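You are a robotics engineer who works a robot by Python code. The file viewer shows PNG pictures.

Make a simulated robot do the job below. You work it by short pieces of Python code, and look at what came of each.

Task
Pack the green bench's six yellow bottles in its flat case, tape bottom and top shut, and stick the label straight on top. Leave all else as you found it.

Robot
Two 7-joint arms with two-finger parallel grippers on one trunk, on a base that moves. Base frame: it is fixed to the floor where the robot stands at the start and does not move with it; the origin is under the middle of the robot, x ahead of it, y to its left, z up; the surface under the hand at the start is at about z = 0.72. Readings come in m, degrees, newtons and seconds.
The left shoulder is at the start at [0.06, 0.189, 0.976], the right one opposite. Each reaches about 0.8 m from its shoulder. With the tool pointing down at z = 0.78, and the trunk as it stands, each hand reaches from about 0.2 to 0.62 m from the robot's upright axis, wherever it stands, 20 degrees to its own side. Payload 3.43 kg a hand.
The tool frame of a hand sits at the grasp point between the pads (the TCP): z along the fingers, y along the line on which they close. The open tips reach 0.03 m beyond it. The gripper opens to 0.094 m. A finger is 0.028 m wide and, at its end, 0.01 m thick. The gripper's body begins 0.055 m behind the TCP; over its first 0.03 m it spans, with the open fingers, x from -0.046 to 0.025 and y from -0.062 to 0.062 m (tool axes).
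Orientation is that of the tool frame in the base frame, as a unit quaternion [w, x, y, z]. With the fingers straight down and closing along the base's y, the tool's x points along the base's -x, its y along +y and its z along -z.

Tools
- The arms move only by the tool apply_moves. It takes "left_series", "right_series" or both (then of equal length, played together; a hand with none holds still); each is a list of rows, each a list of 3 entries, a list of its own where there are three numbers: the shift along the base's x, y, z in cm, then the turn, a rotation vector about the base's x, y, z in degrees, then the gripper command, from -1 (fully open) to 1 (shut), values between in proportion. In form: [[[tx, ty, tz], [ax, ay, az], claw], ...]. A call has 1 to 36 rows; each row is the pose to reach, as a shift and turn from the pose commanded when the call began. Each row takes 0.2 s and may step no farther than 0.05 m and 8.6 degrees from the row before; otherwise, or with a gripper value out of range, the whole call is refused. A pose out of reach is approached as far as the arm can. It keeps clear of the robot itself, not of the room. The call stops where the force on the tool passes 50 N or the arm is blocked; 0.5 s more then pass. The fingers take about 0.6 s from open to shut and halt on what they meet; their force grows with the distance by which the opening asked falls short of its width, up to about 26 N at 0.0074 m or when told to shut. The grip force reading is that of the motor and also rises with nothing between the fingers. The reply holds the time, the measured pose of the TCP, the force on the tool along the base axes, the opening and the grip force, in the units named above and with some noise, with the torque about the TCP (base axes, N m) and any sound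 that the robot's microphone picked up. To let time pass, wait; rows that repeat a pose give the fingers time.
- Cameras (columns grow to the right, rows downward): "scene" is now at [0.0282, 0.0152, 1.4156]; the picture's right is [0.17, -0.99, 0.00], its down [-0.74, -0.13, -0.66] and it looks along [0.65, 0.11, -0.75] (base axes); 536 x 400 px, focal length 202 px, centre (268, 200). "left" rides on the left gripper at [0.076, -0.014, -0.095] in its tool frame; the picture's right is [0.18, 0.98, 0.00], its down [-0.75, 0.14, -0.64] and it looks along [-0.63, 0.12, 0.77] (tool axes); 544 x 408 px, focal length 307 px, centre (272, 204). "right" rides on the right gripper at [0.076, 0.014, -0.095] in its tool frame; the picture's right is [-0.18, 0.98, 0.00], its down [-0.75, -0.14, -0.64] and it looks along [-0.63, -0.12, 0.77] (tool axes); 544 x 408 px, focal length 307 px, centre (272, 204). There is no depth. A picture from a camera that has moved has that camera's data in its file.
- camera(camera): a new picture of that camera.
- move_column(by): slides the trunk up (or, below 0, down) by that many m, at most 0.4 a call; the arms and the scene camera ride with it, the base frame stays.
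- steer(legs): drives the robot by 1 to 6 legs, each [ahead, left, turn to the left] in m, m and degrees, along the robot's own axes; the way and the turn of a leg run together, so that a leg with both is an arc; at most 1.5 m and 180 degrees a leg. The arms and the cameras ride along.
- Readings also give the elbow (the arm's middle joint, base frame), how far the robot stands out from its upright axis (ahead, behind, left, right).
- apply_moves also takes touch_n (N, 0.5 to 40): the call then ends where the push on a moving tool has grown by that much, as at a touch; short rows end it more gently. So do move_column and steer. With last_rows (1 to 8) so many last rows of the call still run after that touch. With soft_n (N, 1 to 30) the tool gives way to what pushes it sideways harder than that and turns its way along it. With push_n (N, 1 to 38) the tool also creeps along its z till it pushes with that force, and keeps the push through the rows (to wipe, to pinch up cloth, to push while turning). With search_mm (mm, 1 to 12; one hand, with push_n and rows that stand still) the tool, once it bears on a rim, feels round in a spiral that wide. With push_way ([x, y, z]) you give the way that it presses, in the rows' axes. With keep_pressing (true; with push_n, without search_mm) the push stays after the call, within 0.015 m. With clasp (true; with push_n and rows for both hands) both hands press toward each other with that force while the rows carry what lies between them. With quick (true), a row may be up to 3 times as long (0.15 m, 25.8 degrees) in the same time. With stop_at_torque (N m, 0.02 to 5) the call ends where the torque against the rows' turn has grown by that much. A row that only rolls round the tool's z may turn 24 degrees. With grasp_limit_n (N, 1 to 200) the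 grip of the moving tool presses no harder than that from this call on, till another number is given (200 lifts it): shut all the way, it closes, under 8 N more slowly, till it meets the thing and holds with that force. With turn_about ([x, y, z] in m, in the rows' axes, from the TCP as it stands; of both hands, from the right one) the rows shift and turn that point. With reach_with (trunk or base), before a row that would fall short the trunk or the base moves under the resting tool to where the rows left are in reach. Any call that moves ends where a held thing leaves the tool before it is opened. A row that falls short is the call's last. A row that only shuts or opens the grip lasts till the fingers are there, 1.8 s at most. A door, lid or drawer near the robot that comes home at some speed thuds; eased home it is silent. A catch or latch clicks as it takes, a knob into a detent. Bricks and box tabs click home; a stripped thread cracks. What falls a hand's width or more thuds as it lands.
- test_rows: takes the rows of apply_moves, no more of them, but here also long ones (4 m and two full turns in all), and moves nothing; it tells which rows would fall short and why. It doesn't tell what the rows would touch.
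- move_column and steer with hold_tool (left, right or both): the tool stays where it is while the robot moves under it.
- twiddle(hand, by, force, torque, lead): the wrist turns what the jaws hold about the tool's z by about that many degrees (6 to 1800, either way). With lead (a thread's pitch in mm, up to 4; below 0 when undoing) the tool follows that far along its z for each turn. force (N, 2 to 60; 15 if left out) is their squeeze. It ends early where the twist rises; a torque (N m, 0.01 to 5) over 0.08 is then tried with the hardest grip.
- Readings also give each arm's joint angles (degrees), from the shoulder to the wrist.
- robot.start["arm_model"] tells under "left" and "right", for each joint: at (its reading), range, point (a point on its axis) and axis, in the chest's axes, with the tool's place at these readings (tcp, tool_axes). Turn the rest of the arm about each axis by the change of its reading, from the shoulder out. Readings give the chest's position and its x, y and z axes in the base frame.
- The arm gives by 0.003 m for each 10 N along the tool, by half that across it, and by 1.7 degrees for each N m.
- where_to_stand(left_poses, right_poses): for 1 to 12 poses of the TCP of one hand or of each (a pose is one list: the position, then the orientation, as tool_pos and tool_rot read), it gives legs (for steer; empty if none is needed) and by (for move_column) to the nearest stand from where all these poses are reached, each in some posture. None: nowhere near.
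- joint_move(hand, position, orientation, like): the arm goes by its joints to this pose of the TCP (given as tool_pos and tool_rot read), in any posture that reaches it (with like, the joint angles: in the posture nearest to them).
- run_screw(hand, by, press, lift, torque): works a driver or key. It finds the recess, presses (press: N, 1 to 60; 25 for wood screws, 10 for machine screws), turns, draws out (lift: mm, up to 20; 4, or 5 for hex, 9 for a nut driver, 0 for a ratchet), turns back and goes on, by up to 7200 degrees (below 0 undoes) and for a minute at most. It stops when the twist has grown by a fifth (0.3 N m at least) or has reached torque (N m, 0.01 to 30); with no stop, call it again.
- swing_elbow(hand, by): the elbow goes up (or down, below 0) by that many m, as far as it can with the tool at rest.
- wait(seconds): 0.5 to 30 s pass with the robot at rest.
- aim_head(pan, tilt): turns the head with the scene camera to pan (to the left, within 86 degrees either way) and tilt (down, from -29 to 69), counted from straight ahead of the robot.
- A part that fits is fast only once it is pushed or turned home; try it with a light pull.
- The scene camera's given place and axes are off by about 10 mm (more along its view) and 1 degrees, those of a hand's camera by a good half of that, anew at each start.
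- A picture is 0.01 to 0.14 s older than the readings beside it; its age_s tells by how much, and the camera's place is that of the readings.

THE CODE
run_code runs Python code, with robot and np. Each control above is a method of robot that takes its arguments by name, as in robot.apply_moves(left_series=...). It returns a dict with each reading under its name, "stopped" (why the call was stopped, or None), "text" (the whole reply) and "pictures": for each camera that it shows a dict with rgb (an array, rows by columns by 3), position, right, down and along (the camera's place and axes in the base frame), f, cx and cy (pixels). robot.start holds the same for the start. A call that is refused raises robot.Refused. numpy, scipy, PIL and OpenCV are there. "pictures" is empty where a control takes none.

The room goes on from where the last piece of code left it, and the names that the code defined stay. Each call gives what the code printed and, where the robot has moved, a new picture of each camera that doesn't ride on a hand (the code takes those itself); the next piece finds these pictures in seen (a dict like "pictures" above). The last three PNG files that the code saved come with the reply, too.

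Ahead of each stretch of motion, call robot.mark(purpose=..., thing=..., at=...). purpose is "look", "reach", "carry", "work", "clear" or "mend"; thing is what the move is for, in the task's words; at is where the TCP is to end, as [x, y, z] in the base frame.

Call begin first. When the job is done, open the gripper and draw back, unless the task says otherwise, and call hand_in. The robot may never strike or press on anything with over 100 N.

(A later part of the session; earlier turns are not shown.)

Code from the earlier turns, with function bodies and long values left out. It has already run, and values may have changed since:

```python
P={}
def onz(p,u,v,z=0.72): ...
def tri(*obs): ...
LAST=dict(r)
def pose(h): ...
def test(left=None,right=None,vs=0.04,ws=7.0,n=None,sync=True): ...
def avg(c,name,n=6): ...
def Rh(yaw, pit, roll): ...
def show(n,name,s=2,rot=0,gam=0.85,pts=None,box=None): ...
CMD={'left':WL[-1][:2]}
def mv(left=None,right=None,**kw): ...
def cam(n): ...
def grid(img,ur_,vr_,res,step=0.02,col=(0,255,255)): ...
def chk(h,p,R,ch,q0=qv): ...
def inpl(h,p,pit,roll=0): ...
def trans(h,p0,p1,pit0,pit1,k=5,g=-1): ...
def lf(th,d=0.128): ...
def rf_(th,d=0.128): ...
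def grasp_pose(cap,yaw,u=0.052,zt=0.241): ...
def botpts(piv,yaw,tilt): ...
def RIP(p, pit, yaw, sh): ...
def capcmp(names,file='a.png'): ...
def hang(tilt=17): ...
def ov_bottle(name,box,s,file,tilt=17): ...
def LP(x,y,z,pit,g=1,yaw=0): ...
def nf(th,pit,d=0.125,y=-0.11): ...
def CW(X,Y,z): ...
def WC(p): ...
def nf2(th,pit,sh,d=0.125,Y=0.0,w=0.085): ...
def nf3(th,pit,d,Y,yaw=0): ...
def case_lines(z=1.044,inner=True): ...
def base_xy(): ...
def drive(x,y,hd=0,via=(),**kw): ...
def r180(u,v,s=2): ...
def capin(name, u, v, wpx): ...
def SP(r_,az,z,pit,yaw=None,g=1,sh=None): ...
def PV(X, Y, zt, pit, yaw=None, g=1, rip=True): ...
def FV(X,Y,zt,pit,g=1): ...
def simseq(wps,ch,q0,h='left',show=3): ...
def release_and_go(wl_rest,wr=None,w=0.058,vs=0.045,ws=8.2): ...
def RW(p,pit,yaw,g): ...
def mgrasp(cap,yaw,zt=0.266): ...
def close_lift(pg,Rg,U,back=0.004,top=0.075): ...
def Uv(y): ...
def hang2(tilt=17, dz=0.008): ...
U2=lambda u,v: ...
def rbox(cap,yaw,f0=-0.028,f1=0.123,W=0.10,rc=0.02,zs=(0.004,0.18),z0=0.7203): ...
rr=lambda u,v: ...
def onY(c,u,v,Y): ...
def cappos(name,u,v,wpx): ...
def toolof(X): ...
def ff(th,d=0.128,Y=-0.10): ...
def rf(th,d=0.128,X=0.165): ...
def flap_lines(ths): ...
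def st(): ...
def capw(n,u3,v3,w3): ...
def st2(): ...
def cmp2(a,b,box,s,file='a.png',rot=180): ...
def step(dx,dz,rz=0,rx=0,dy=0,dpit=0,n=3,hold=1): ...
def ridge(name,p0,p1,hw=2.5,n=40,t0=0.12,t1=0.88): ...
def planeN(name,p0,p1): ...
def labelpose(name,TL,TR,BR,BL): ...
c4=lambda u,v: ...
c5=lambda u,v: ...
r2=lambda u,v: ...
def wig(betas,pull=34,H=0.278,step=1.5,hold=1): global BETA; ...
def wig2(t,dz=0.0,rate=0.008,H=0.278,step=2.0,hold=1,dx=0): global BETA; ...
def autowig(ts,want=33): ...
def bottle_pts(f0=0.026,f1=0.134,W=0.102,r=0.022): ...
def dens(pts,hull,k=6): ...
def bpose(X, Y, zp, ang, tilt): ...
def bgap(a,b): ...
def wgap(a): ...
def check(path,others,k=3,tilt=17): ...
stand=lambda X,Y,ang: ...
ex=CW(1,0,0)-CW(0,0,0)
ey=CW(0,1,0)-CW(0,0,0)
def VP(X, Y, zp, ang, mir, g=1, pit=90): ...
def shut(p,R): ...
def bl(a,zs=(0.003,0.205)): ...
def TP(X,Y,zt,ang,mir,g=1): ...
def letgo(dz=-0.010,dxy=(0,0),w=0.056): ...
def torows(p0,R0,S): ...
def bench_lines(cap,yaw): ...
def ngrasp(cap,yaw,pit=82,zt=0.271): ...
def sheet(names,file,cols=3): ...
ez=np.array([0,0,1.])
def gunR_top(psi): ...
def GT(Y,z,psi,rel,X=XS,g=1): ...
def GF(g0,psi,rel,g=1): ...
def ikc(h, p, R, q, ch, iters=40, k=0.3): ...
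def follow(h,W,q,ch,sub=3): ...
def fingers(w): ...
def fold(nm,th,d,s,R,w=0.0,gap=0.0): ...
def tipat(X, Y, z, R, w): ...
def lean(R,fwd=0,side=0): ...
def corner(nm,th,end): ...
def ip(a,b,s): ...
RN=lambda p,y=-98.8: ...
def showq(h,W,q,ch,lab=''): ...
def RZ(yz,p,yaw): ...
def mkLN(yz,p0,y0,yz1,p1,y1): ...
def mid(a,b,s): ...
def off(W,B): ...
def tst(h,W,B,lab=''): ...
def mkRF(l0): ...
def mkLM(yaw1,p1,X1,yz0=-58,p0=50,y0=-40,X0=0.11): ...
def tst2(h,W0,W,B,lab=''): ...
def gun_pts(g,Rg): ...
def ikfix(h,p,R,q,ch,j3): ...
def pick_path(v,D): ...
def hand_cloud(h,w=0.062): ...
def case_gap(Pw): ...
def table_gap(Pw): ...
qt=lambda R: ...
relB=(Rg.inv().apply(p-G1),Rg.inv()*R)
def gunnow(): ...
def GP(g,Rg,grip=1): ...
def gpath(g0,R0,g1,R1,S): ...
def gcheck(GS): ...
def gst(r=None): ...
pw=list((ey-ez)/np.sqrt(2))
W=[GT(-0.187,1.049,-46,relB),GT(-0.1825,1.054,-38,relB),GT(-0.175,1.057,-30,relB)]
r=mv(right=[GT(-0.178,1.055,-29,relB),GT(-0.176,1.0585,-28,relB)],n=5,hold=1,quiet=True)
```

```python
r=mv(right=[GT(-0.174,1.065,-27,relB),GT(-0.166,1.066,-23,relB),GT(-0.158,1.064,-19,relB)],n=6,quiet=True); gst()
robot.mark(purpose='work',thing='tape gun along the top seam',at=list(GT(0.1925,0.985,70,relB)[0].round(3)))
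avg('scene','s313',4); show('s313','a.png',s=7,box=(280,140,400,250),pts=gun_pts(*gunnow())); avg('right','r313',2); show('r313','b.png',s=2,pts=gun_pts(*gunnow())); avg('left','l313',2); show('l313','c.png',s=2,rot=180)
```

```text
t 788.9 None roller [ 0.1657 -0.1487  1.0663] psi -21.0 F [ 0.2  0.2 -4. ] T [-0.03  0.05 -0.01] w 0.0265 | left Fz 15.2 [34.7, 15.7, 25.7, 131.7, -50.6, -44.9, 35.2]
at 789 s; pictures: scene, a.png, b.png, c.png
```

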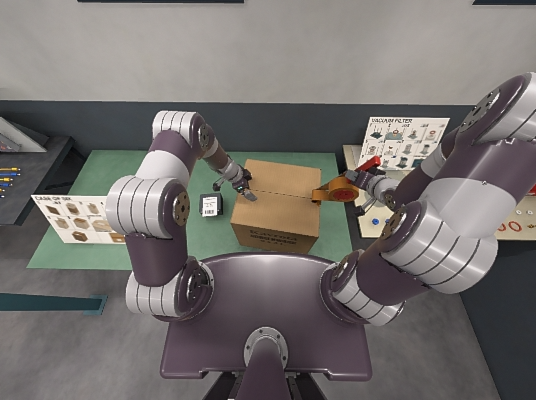

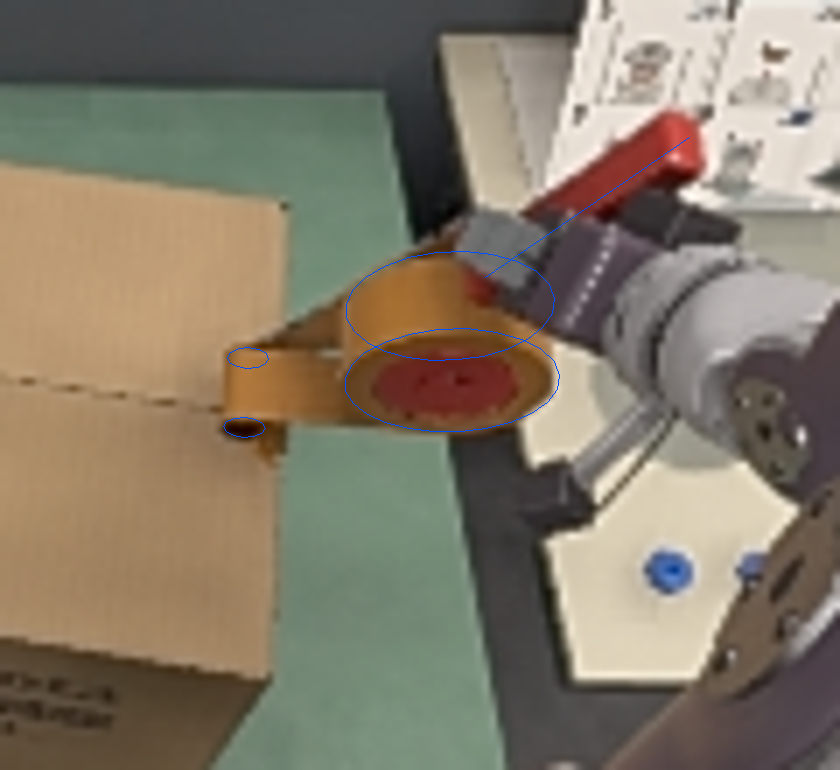

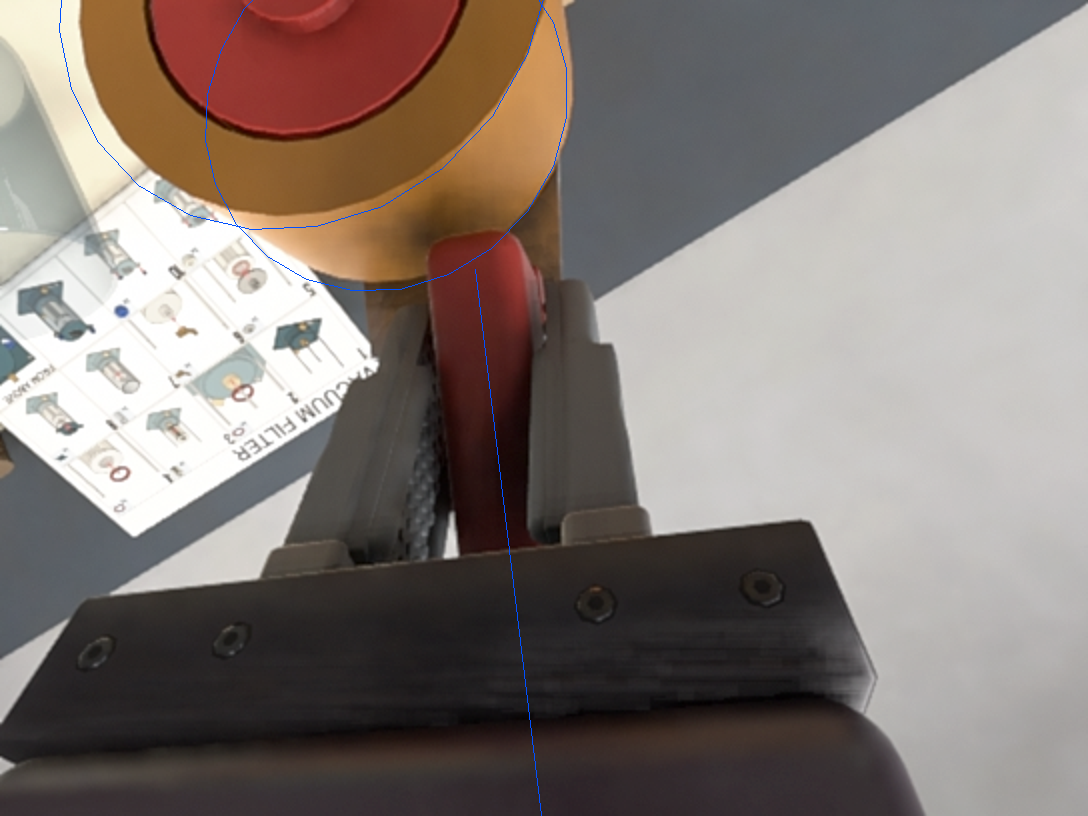

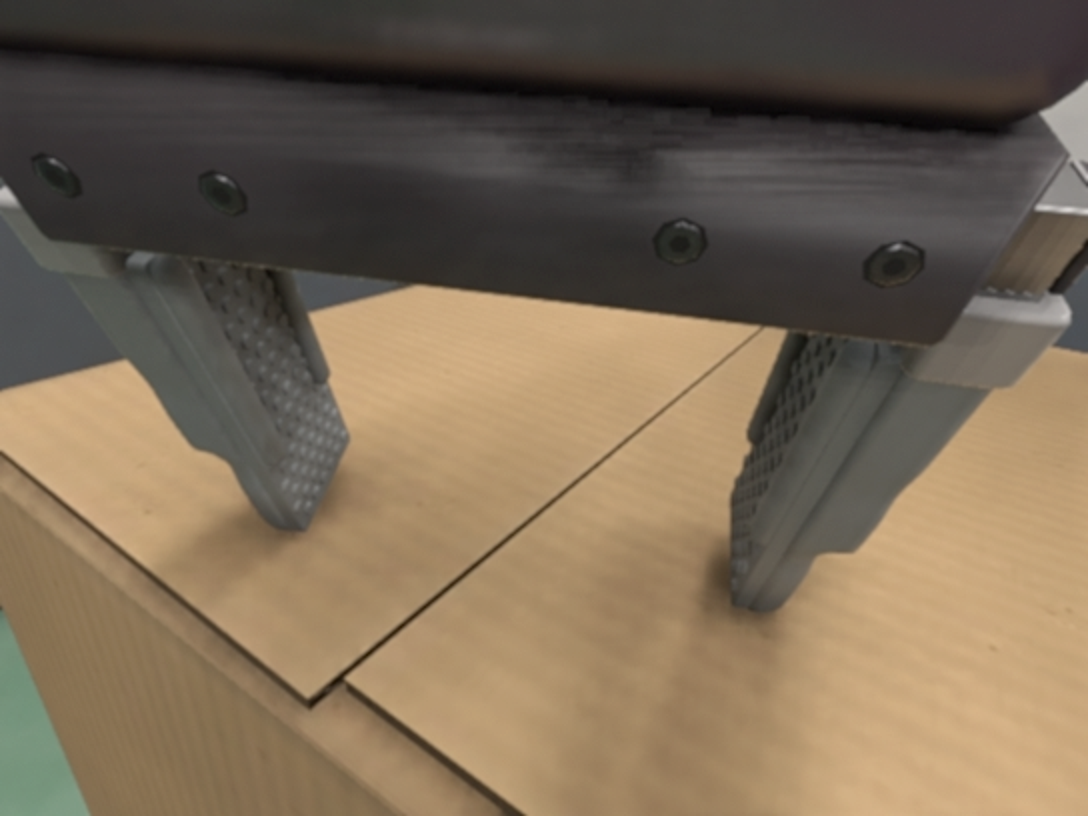

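```python
CMD.pop('right',None)
r=mv(right=[GT(-0.154,1.052,-17,relB)],n=4,touch_n=5,quiet=True); gst(); CMD.pop('right',None)
z0=WC(gunnow()[0])[2]
if r['stopped']:
    W=[GT(-0.14,z0-0.001,-13,relB),GT(-0.10,z0-0.001,-8,relB),GT(-0.02,z0-0.001,-4,relB)]
    t=test(right=W,vs=0.012)
    if 'every row' in t['text']:
        r=mv(right=W,vs=0.012,ws=2,push_n=10,push_way=[0,0,-1],quiet=True); gst(); CMD.pop('right',None)
avg('scene','s314',4); show('s314','a.png',s=6,box=(220,130,380,250)); avg('left','l314',2); show('l314','c.png',s=2,rot=180); avg('right','r314',2); show('r314','b.png',s=2,pts=gun_pts(*gunnow()))
```

```text
t 790.2 stopped in row 4 (right hand): the force on the tool changed by as much as was asked; the commanded pose now lies on the row's line, as far along as the tool got roller [ 0.1663 -0.1513  1.0593] psi -18.6 F [ 0.7 -0.3 -1.9] T [ 0.13  0.04 -0.01] w 0.0265 | left Fz 14.6 [32.1, 14.7, 26.8, 131.8, -45.3, -43.4, 31.9]
  | stopped in row 4 (right hand): the force on the tool changed by as much as was asked; the commanded pose now lies on the row's line, as far along as the tool got
16 rows: every row is in reach
t 793.9 None roller [ 0.1673 -0.0193  1.0598] psi -4.1 F [-1.5 -0.7  7.1] T [0.36 0.12 0.04] w 0.0266 | left Fz 15.4 [-20.8, 10.3, 26.2, 130.0, 33.6, -34.4, -4.5]
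  | heard: rip, rip, rip
at 794 s; pictures: scene, a.png, c.png, b.png
```

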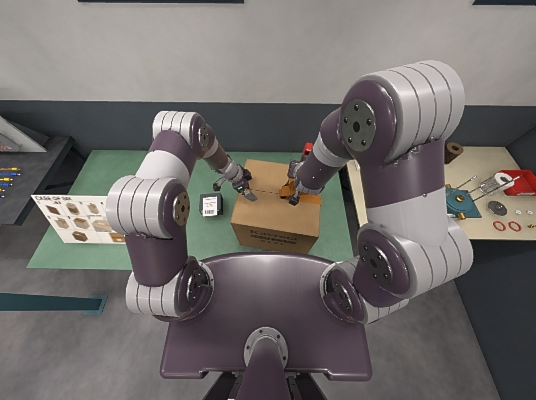

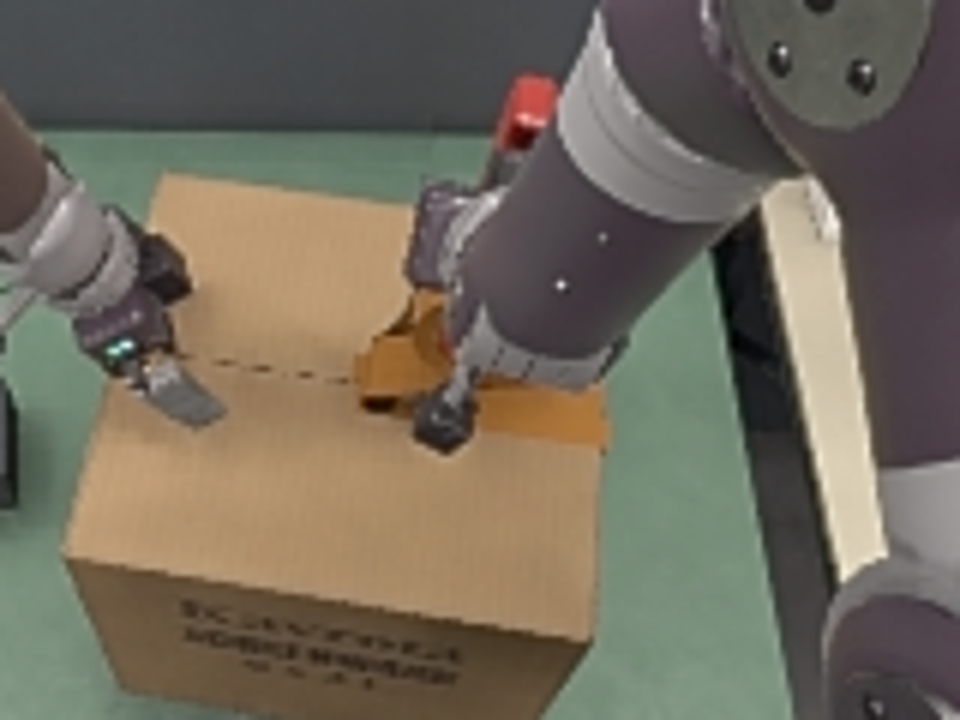

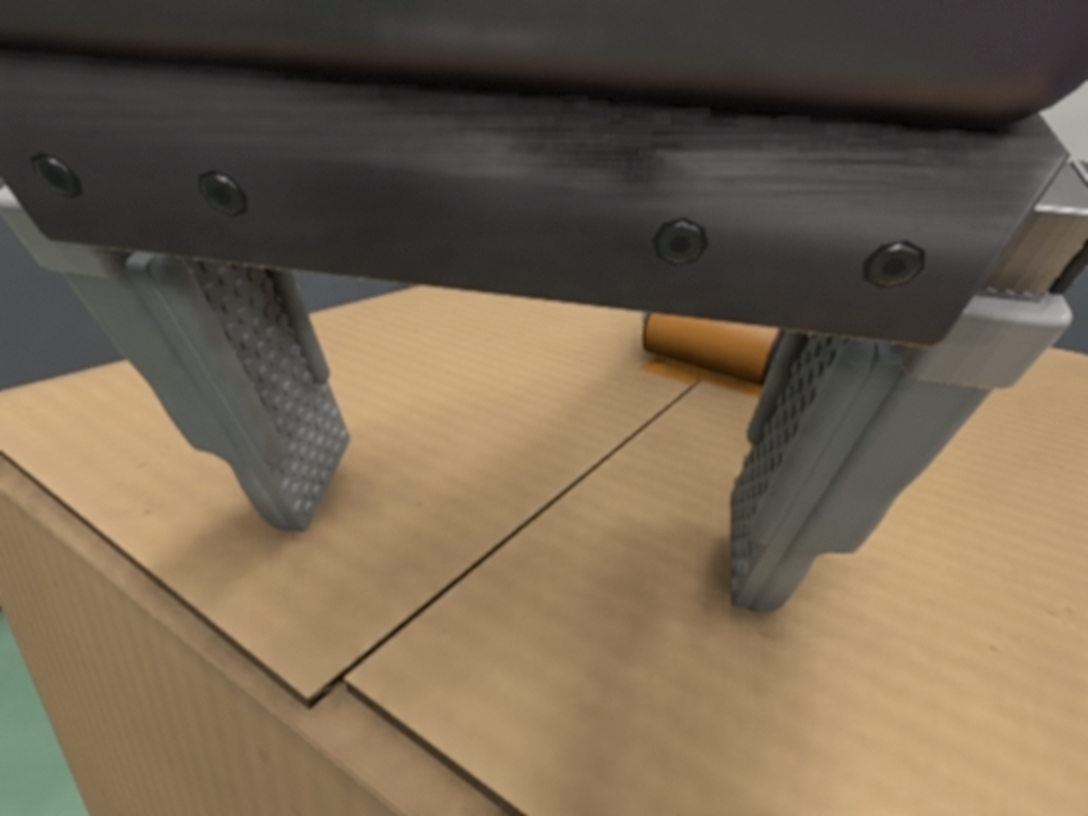

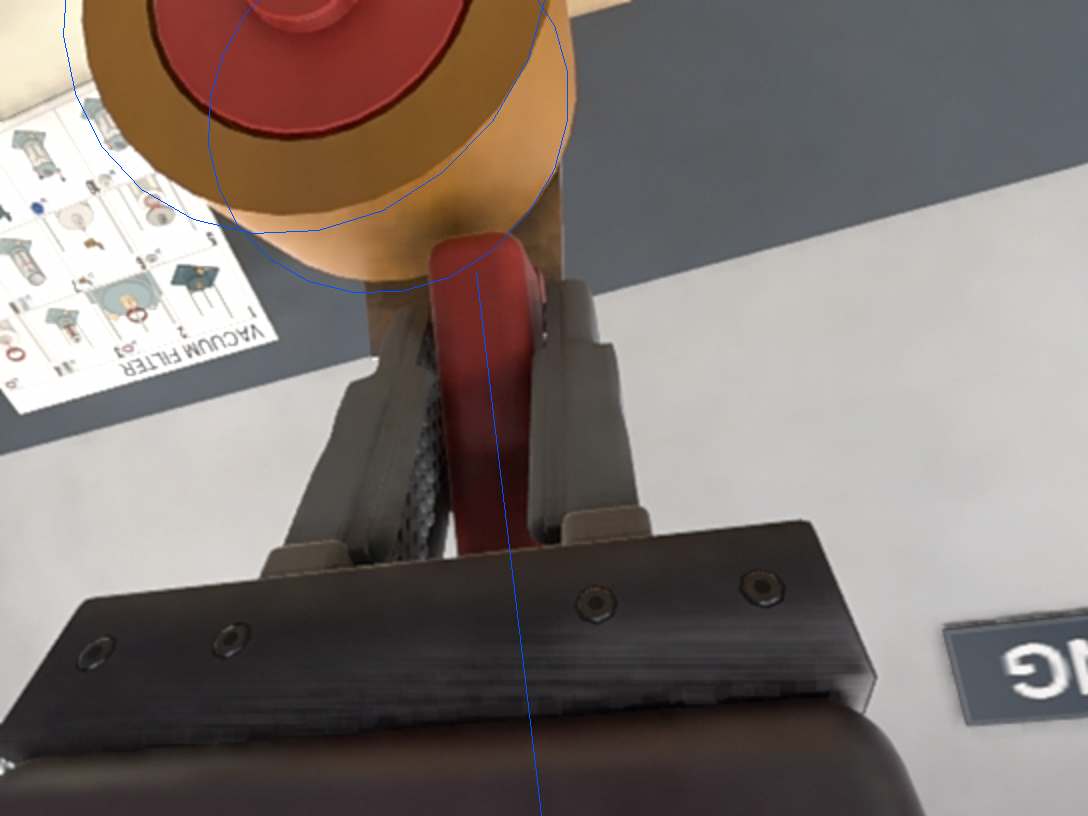

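```python
pL,RL=pose('left'); CMD.pop('left',None); b=base_xy()
WL=[(pL+[0,0.01,0.04],RL,-1),(np.array([0.55,0.30,1.20]),Rh(-40,78,0),-1),(np.array([b[0]+0.30,b[1]+0.50,1.22]),Rh(5,88,0),-1)]
t=test(left=WL)
if 'every row' in t['text']:
    robot.mark(purpose='clear',thing='case top flaps',at=list(WL[-1][0].round(3)))
    r=mv(left=WL,quiet=True); gst()
    avg('scene','s315',3); show('s315','a.png',s=6,box=(220,130,380,250))
    robot.mark(purpose='work',thing='tape gun along the top seam',at=list(GT(0.1925,0.985,70,relB)[0].round(3)))
    r=drive(0.12,0.40,hold_tool='right'); gst()
    avg('scene','s316',3); show('s316','b.png',s=2)
```

```text
14 rows: every row is in reach
t 797.7 None roller [ 0.1681 -0.0162  1.0592] psi -4.1 F [-1.3 -1.2  8.4] T [0.46 0.06 0.02] w 0.0266 | left Fz -1.2 [-20.9, 10.3, 26.2, 130.1, 33.6, -34.6, -4.4]
t 805.2 stopped: None
left pos [0.4174 0.8985 1.2134] z [ 0.036  0.004 -0.999] y [-0.088  0.996  0.   ] F [0.8, 0.4, 0.1] T [0.03, -0.02, 0.01] w 0.0941 gf 0.1 q [53.4, 26.0, 17.8, 102.3, 2.8, 32.5, -50.6]
right pos [ 0.5472 -0.0664  1.2562] z [ 0.716 -0.057 -0.696] y [0.155 0.985 0.079] F [-1.2, 0.1, 9.5] T [0.8, 0.1, 0.05] w 0.0266 gf 25.9 q [50.1, 27.1, 13.4, 114.8, -72.1, -32.7, 39.9]
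  | robot x, y, heading: [0.12, 0.3968, -0.2]
  | chest position: [0.1206, 0.4012, 1.392]
  | stops so far: 1, the hardest at 66 N
t 805.2 None roller [ 0.1644 -0.0171  1.0576] psi -4.4 F [-1.2 -0.1  9.5] T [0.78 0.22 0.05] w 0.0266 | left Fz 0.1 [50.1, 27.1, 13.4, 114.8, -72.1, -32.7, 39.9]
at 805 s; pictures: scene, a.png, b.png
```

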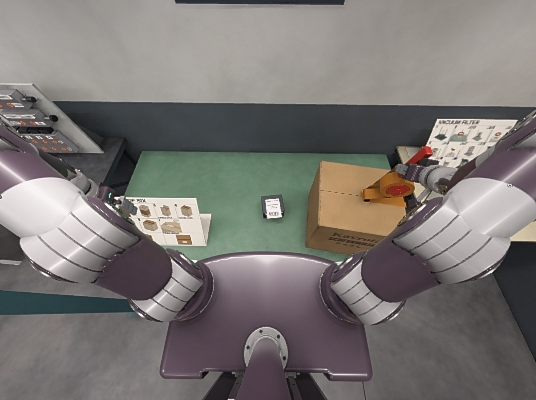

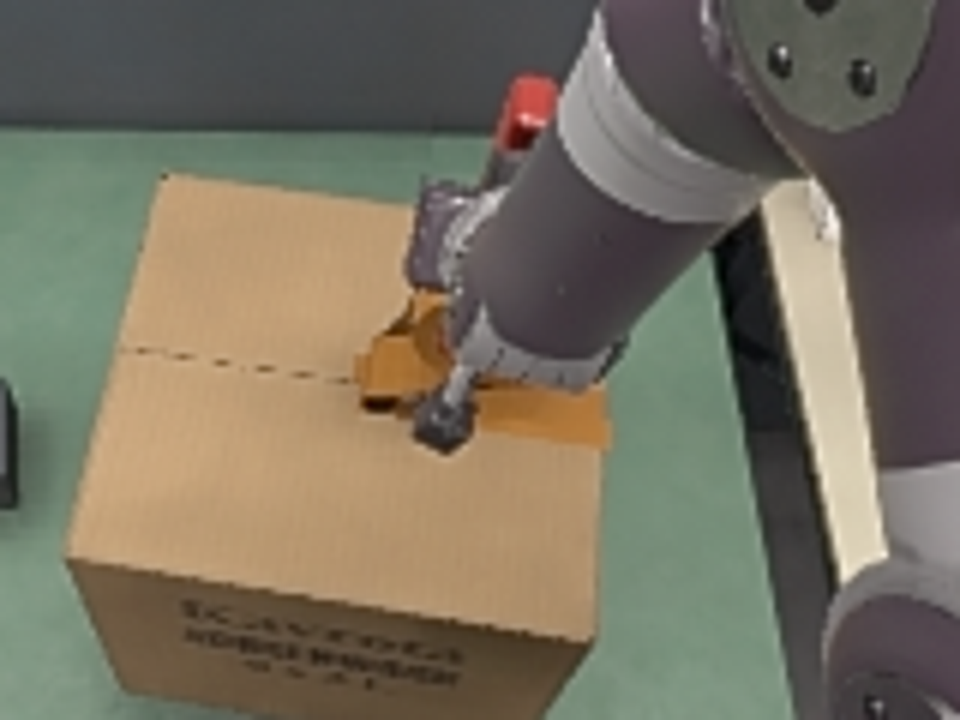

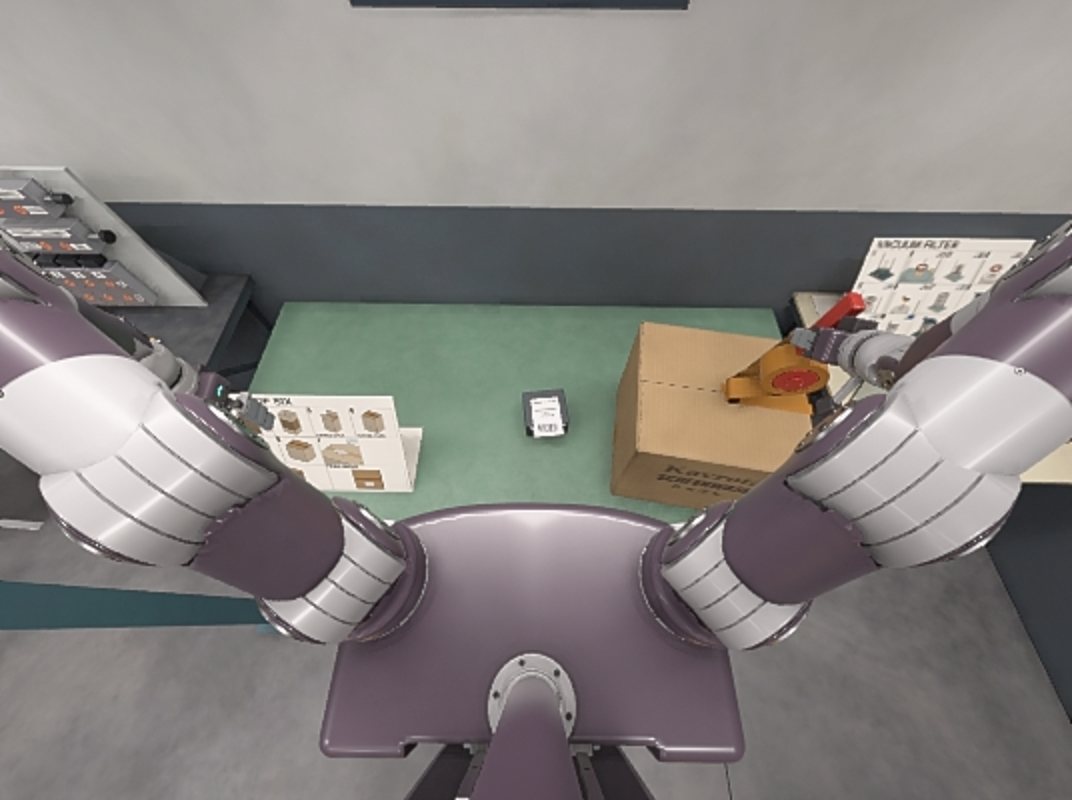

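```python
CMD.pop('right',None); z0=WC(gunnow()[0])[2]
W1=[GT(0.04,z0,6,relB),GT(0.11,z0,17,relB),GT(0.168,z0,27,relB)]
W2=[GT(0.182,1.056,40,relB),GT(0.190,1.050,55,relB),GT(0.1945,1.041,70,relB),GT(0.1945,1.035,79,relB)]
W3=[GT(0.1925,0.982,80,relB)]
W4=[GT(0.23,0.975,60,relB)]
t=test(right=W1+W2+W3+W4,vs=0.02)
if 'every row' in t['text']:
    r=mv(right=W1,vs=0.012,ws=2.5,push_n=9,push_way=[0,0,-1],quiet=True); gst(); CMD.pop('right',None)
    avg('scene','s317',4); show('s317','a.png',s=6,box=(280,130,440,260)); avg('right','r317',2); show('r317','b.png',s=2,pts=gun_pts(*gunnow()))
```

```text
32 rows: every row is in reach
t 810.7 None roller [0.1673 0.1692 1.0602] psi 27.2 F [ 0.3 -0.3  1.5] T [-0.17 -0.04  0.02] w 0.0265 | left Fz 0.9 [-20.1, 19.7, 24.0, 120.1, 65.4, -43.1, -54.3]
  | heard: rip, rip, rip
at 811 s; pictures: scene, a.png, b.png
```

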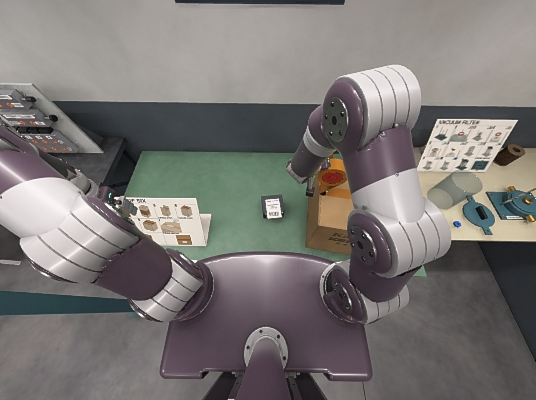

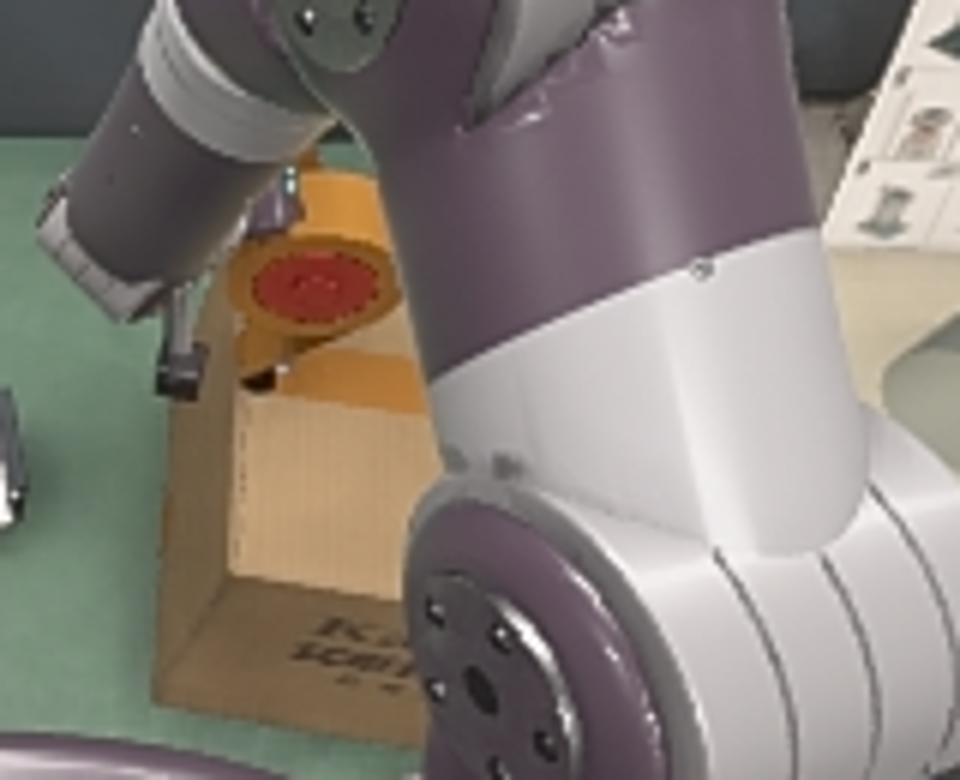

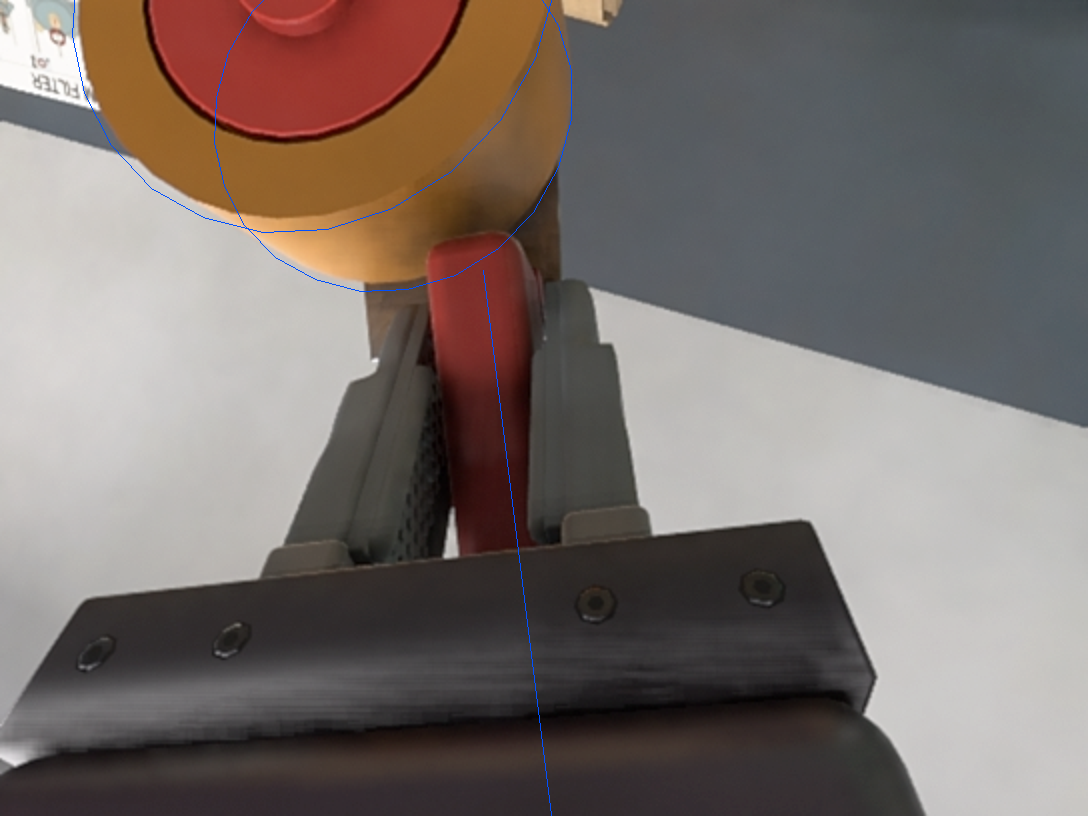

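```python
W2=[GT(0.180,1.0575,38,relB),GT(0.189,1.052,54,relB),GT(0.1945,1.043,69,relB),GT(0.195,1.037,78,relB)]
r=mv(right=W2,vs=0.018,ws=4.5,quiet=True); gst(); CMD.pop('right',None)
avg('scene','s318',3); show('s318','a.png',s=6,box=(240,130,400,260),pts=gun_pts(*gunnow()))
if r['stopped'] is None and r['right_gripper_width']<0.0275:
    g=WC(gunnow()[0])
    r=mv(right=[GT(g[1]-0.001,g[2]-0.001,79,relB)],n=3,push_n=7,push_way=list(-ey),quiet=True); gst(); CMD.pop('right',None)
    g=WC(gunnow()[0])
    if r['right_gripper_width']<0.0275:
        r=mv(right=[GT(g[1],0.982,80,relB)],vs=0.006,push_n=7,push_way=list(-ey),quiet=True); gst(); CMD.pop('right',None)
avg('scene','s319',4); show('s319','b.png',s=6,box=(240,130,400,260))
```

```text
t 813.8 None roller [0.1646 0.1945 1.0323] psi 77.2 F [-0.1  0.1 -3.6] T [ 0.36  0.05 -0.01] w 0.0265 | left Fz -0.9 [-46.4, 81.2, 9.3, 67.1, 101.2, -84.7, -102.9]
  | heard: rip
t 814.8 None roller [0.1668 0.1949 1.0302] psi 78.6 F [-0.1  5.9 -3.9] T [ 0.69  0.09 -0.03] w 0.0265 | left Fz 0.3 [-46.3, 83.5, 8.7, 65.0, 100.9, -85.6, -104.6]
t 817.0 None roller [0.1648 0.1948 0.9817] psi 79.9 F [ 0.6  6.2 -3.9] T [0.75 0.05 0.02] w 0.0266 | left Fz 0.7 [-46.5, 97.3, 5.1, 51.7, 101.3, -87.5, -108.3]
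  | heard: rip
at 817 s; pictures: scene, a.png, b.png
```

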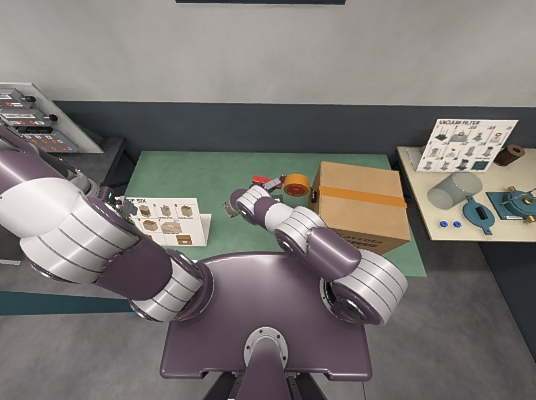

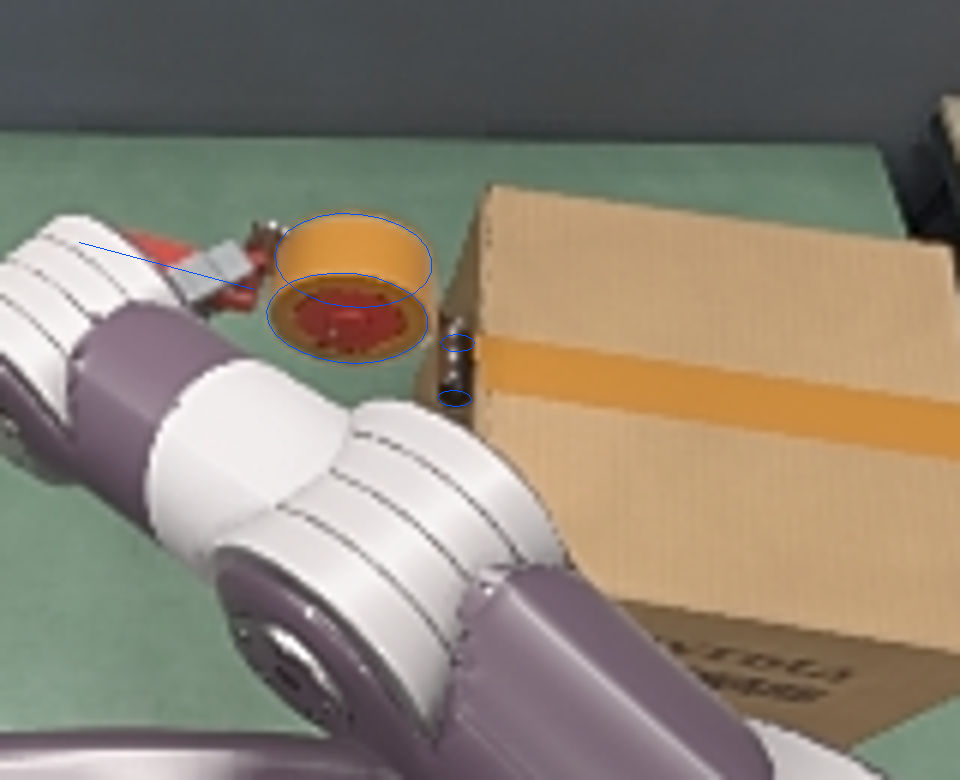

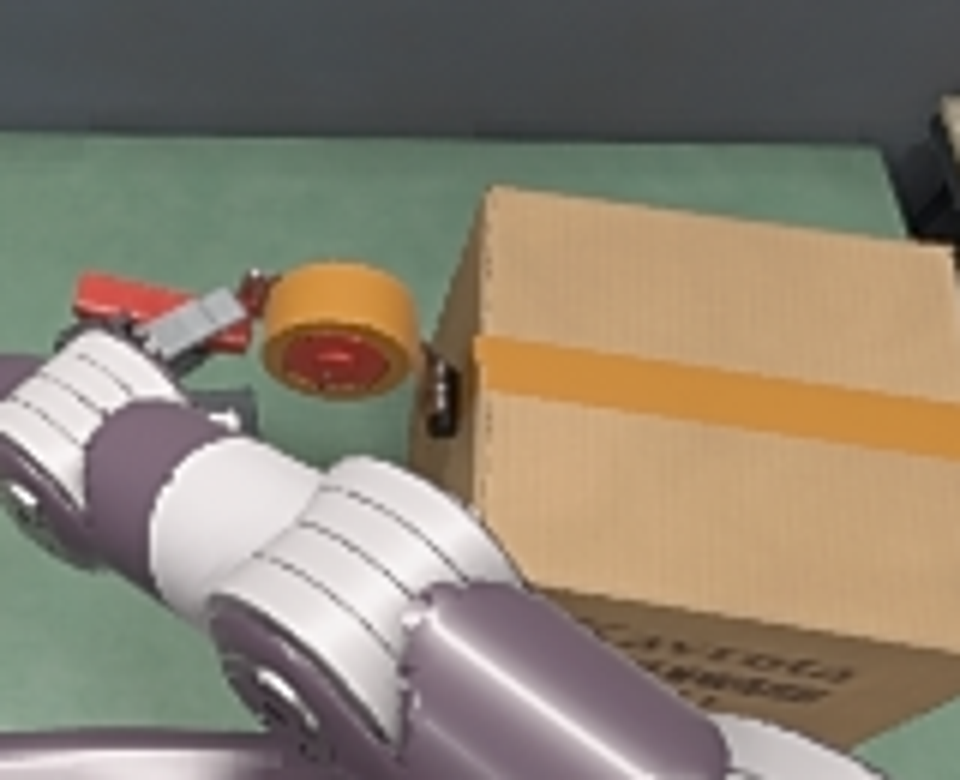

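```python
show('l214','a.png',s=2,rot=180); show('l_f','b.png',s=2,rot=180); show('s316','c.png',s=20,box=(252,188,294,226))
for n in ('l214','l_f','l268','l301','s316','s304'): c=cam(n); print(n,c['position'].round(3),c['along'].round(2))
```

```text
l214 [0.863 0.705 1.274] [-0.64  0.08 -0.76]
l_f [0.532 0.191 1.342] [ 0.68  0.16 -0.71]
l268 [0.853 0.887 1.278] [-0.64 -0.07 -0.77]
l301 [0.281 0.336 1.196] [ 0.61 -0.64 -0.47]
s316 [0.135 0.399 1.804] [ 0.47  0.   -0.88]
s304 [0.126 0.045 1.762] [ 0.47  0.   -0.88]
at 817 s; pictures: a.png, b.png, c.png
```

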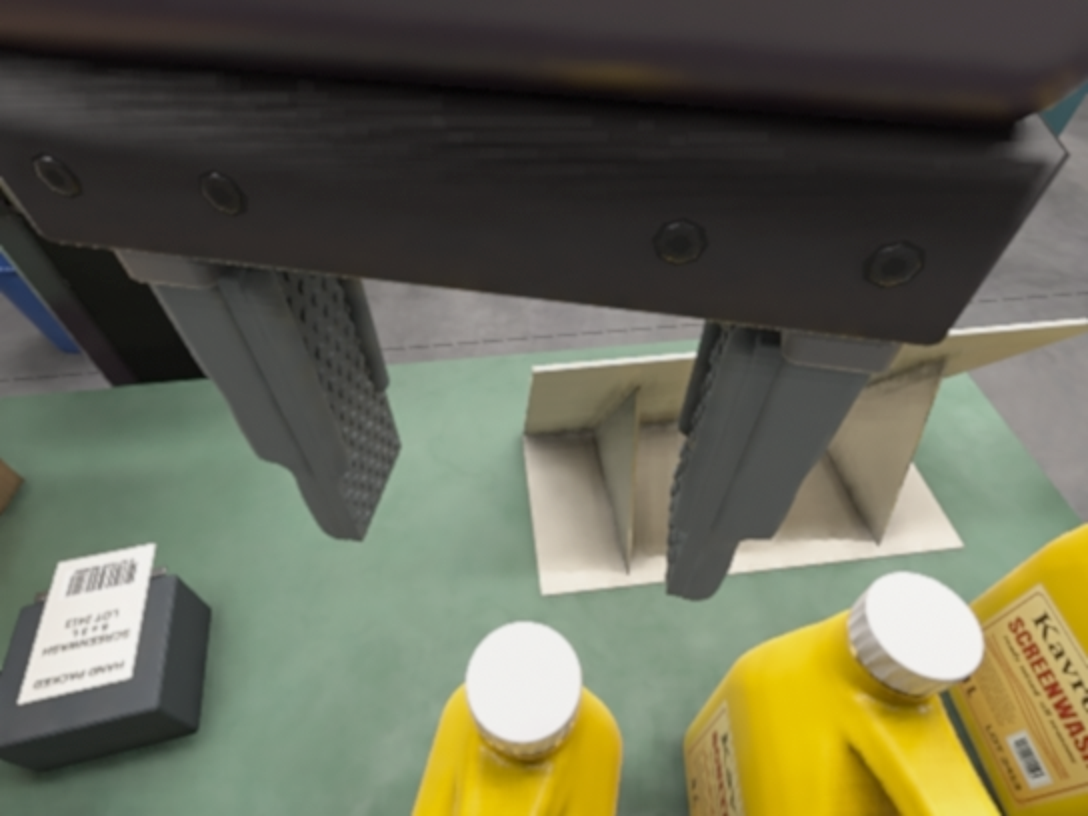

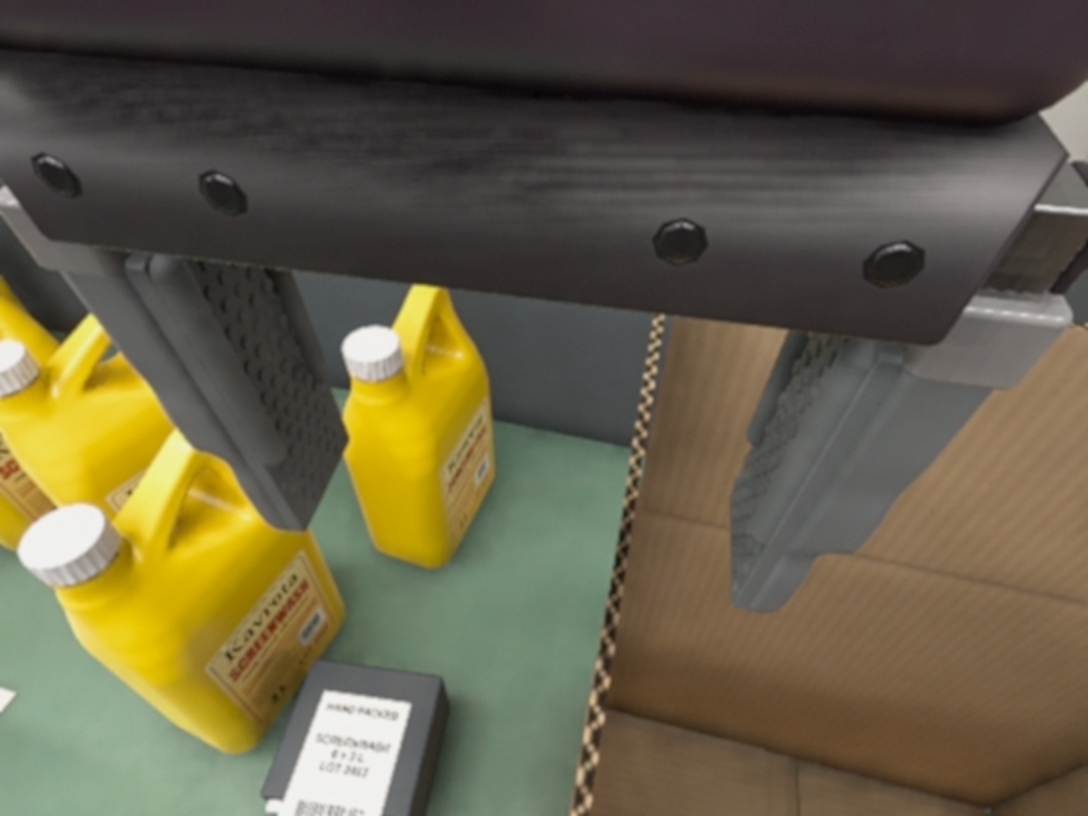

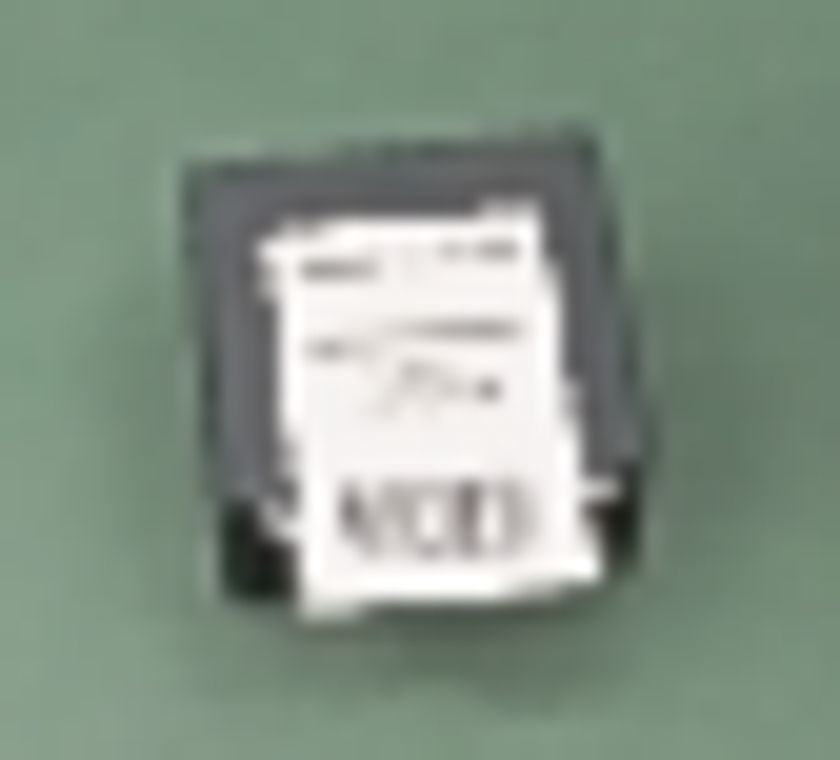

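```python
c1=cam('l214'); c2=cam('l_f'); c3=cam('s316'); c4=cam('l268'); c5=cam('l301')
S=lambda u,v:(252+u/20,188+v/20)
pts={'FL':[(c1,*r180(132,678)),(c2,*r180(325,690)),(c3,*S(262,236))],'FR':[(c1,*r180(17,704)),(c2,*r180(412,702)),(c3,*S(535,205))],
     'NL':[(c1,*r180(156,543)),(c3,*S(305,615)),(c4,1020/2,345/2)],'NR':[(c1,*r180(58,562)),(c3,*S(600,582)),(c5,*r180(48,611))]}
LB={}
for k,o in pts.items(): X,res=tri(*o); LB[k]=X; print(k,X.round(4),res)
print('w',np.linalg.norm(LB['FL']-LB['FR']),np.linalg.norm(LB['NL']-LB['NR']),'l',np.linalg.norm(LB['FL']-LB['NL']),np.linalg.norm(LB['FR']-LB['NR']))
d=LB['FL']+LB['FR']-LB['NL']-LB['NR']; print('yaw',np.degrees(np.arctan2(d[1],d[0])))
print('peel edge',onz(c1,*r180(165,573),0.788),onz(c1,*r180(38,597),0.788),onz(c5,*r180(62,573),0.788))
print([n for n in P if n.startswith('l') and cam(n)['position'][1]>0.55 and cam(n)['position'][0]<0.4])
show('l301','b.png',s=8,rot=180,box=(480,60,544,200))
```

```text
FL [0.6821 0.4165 0.7923] [array([-1.5,  0.5]), array([0.5, 0.5]), array([ 0.4, -0.1])]
FR [0.6912 0.3394 0.7943] [array([-1.1,  0.5]), array([0.4, 0.7]), array([0.3, 0. ])]
NL [0.5678 0.4028 0.7929] [array([-0.9,  0.4]), array([ 0.5, -0.5]), array([-1.6,  0.5])]
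NR [0.5763 0.3253 0.7937] [array([-0.7,  0.4]), array([ 0.1, -0.2]), array([-0.2, -0.5])]
w 0.07762618557093462 0.07798895509536803 l 0.11506875805741501 0.11573848709800937
yaw 6.938501033456004
peel edge [0.5956 0.4138 0.788 ] [0.6043 0.3154 0.788 ] [0.6099 0.3187 0.788 ]
['l2', 'l3']
at 817 s; pictures: b.png
```

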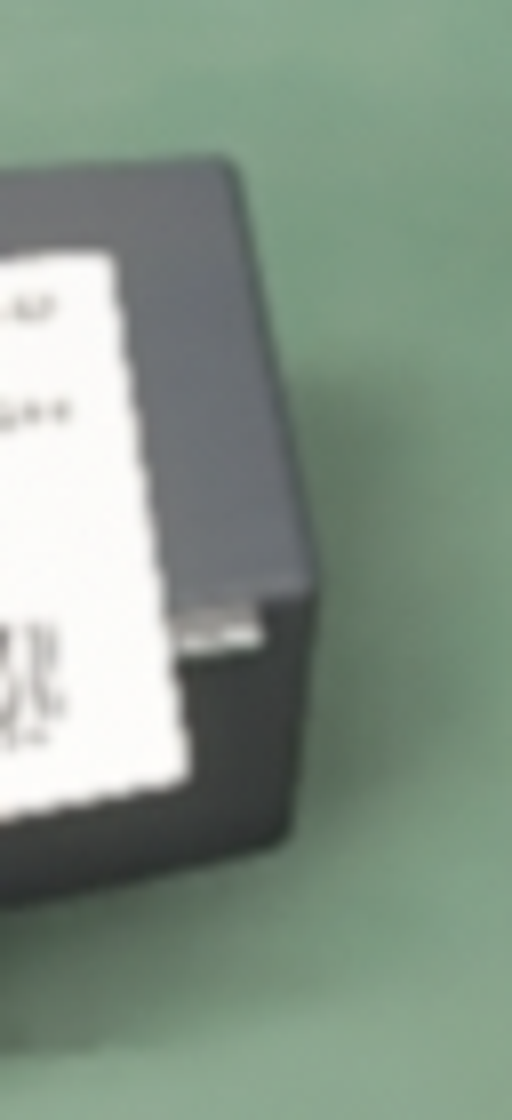

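```python
show('l3','a.png',s=3,rot=180); show('l2','b.png',s=2,rot=180)
```

```text
at 817 s; pictures: a.png, b.png
```

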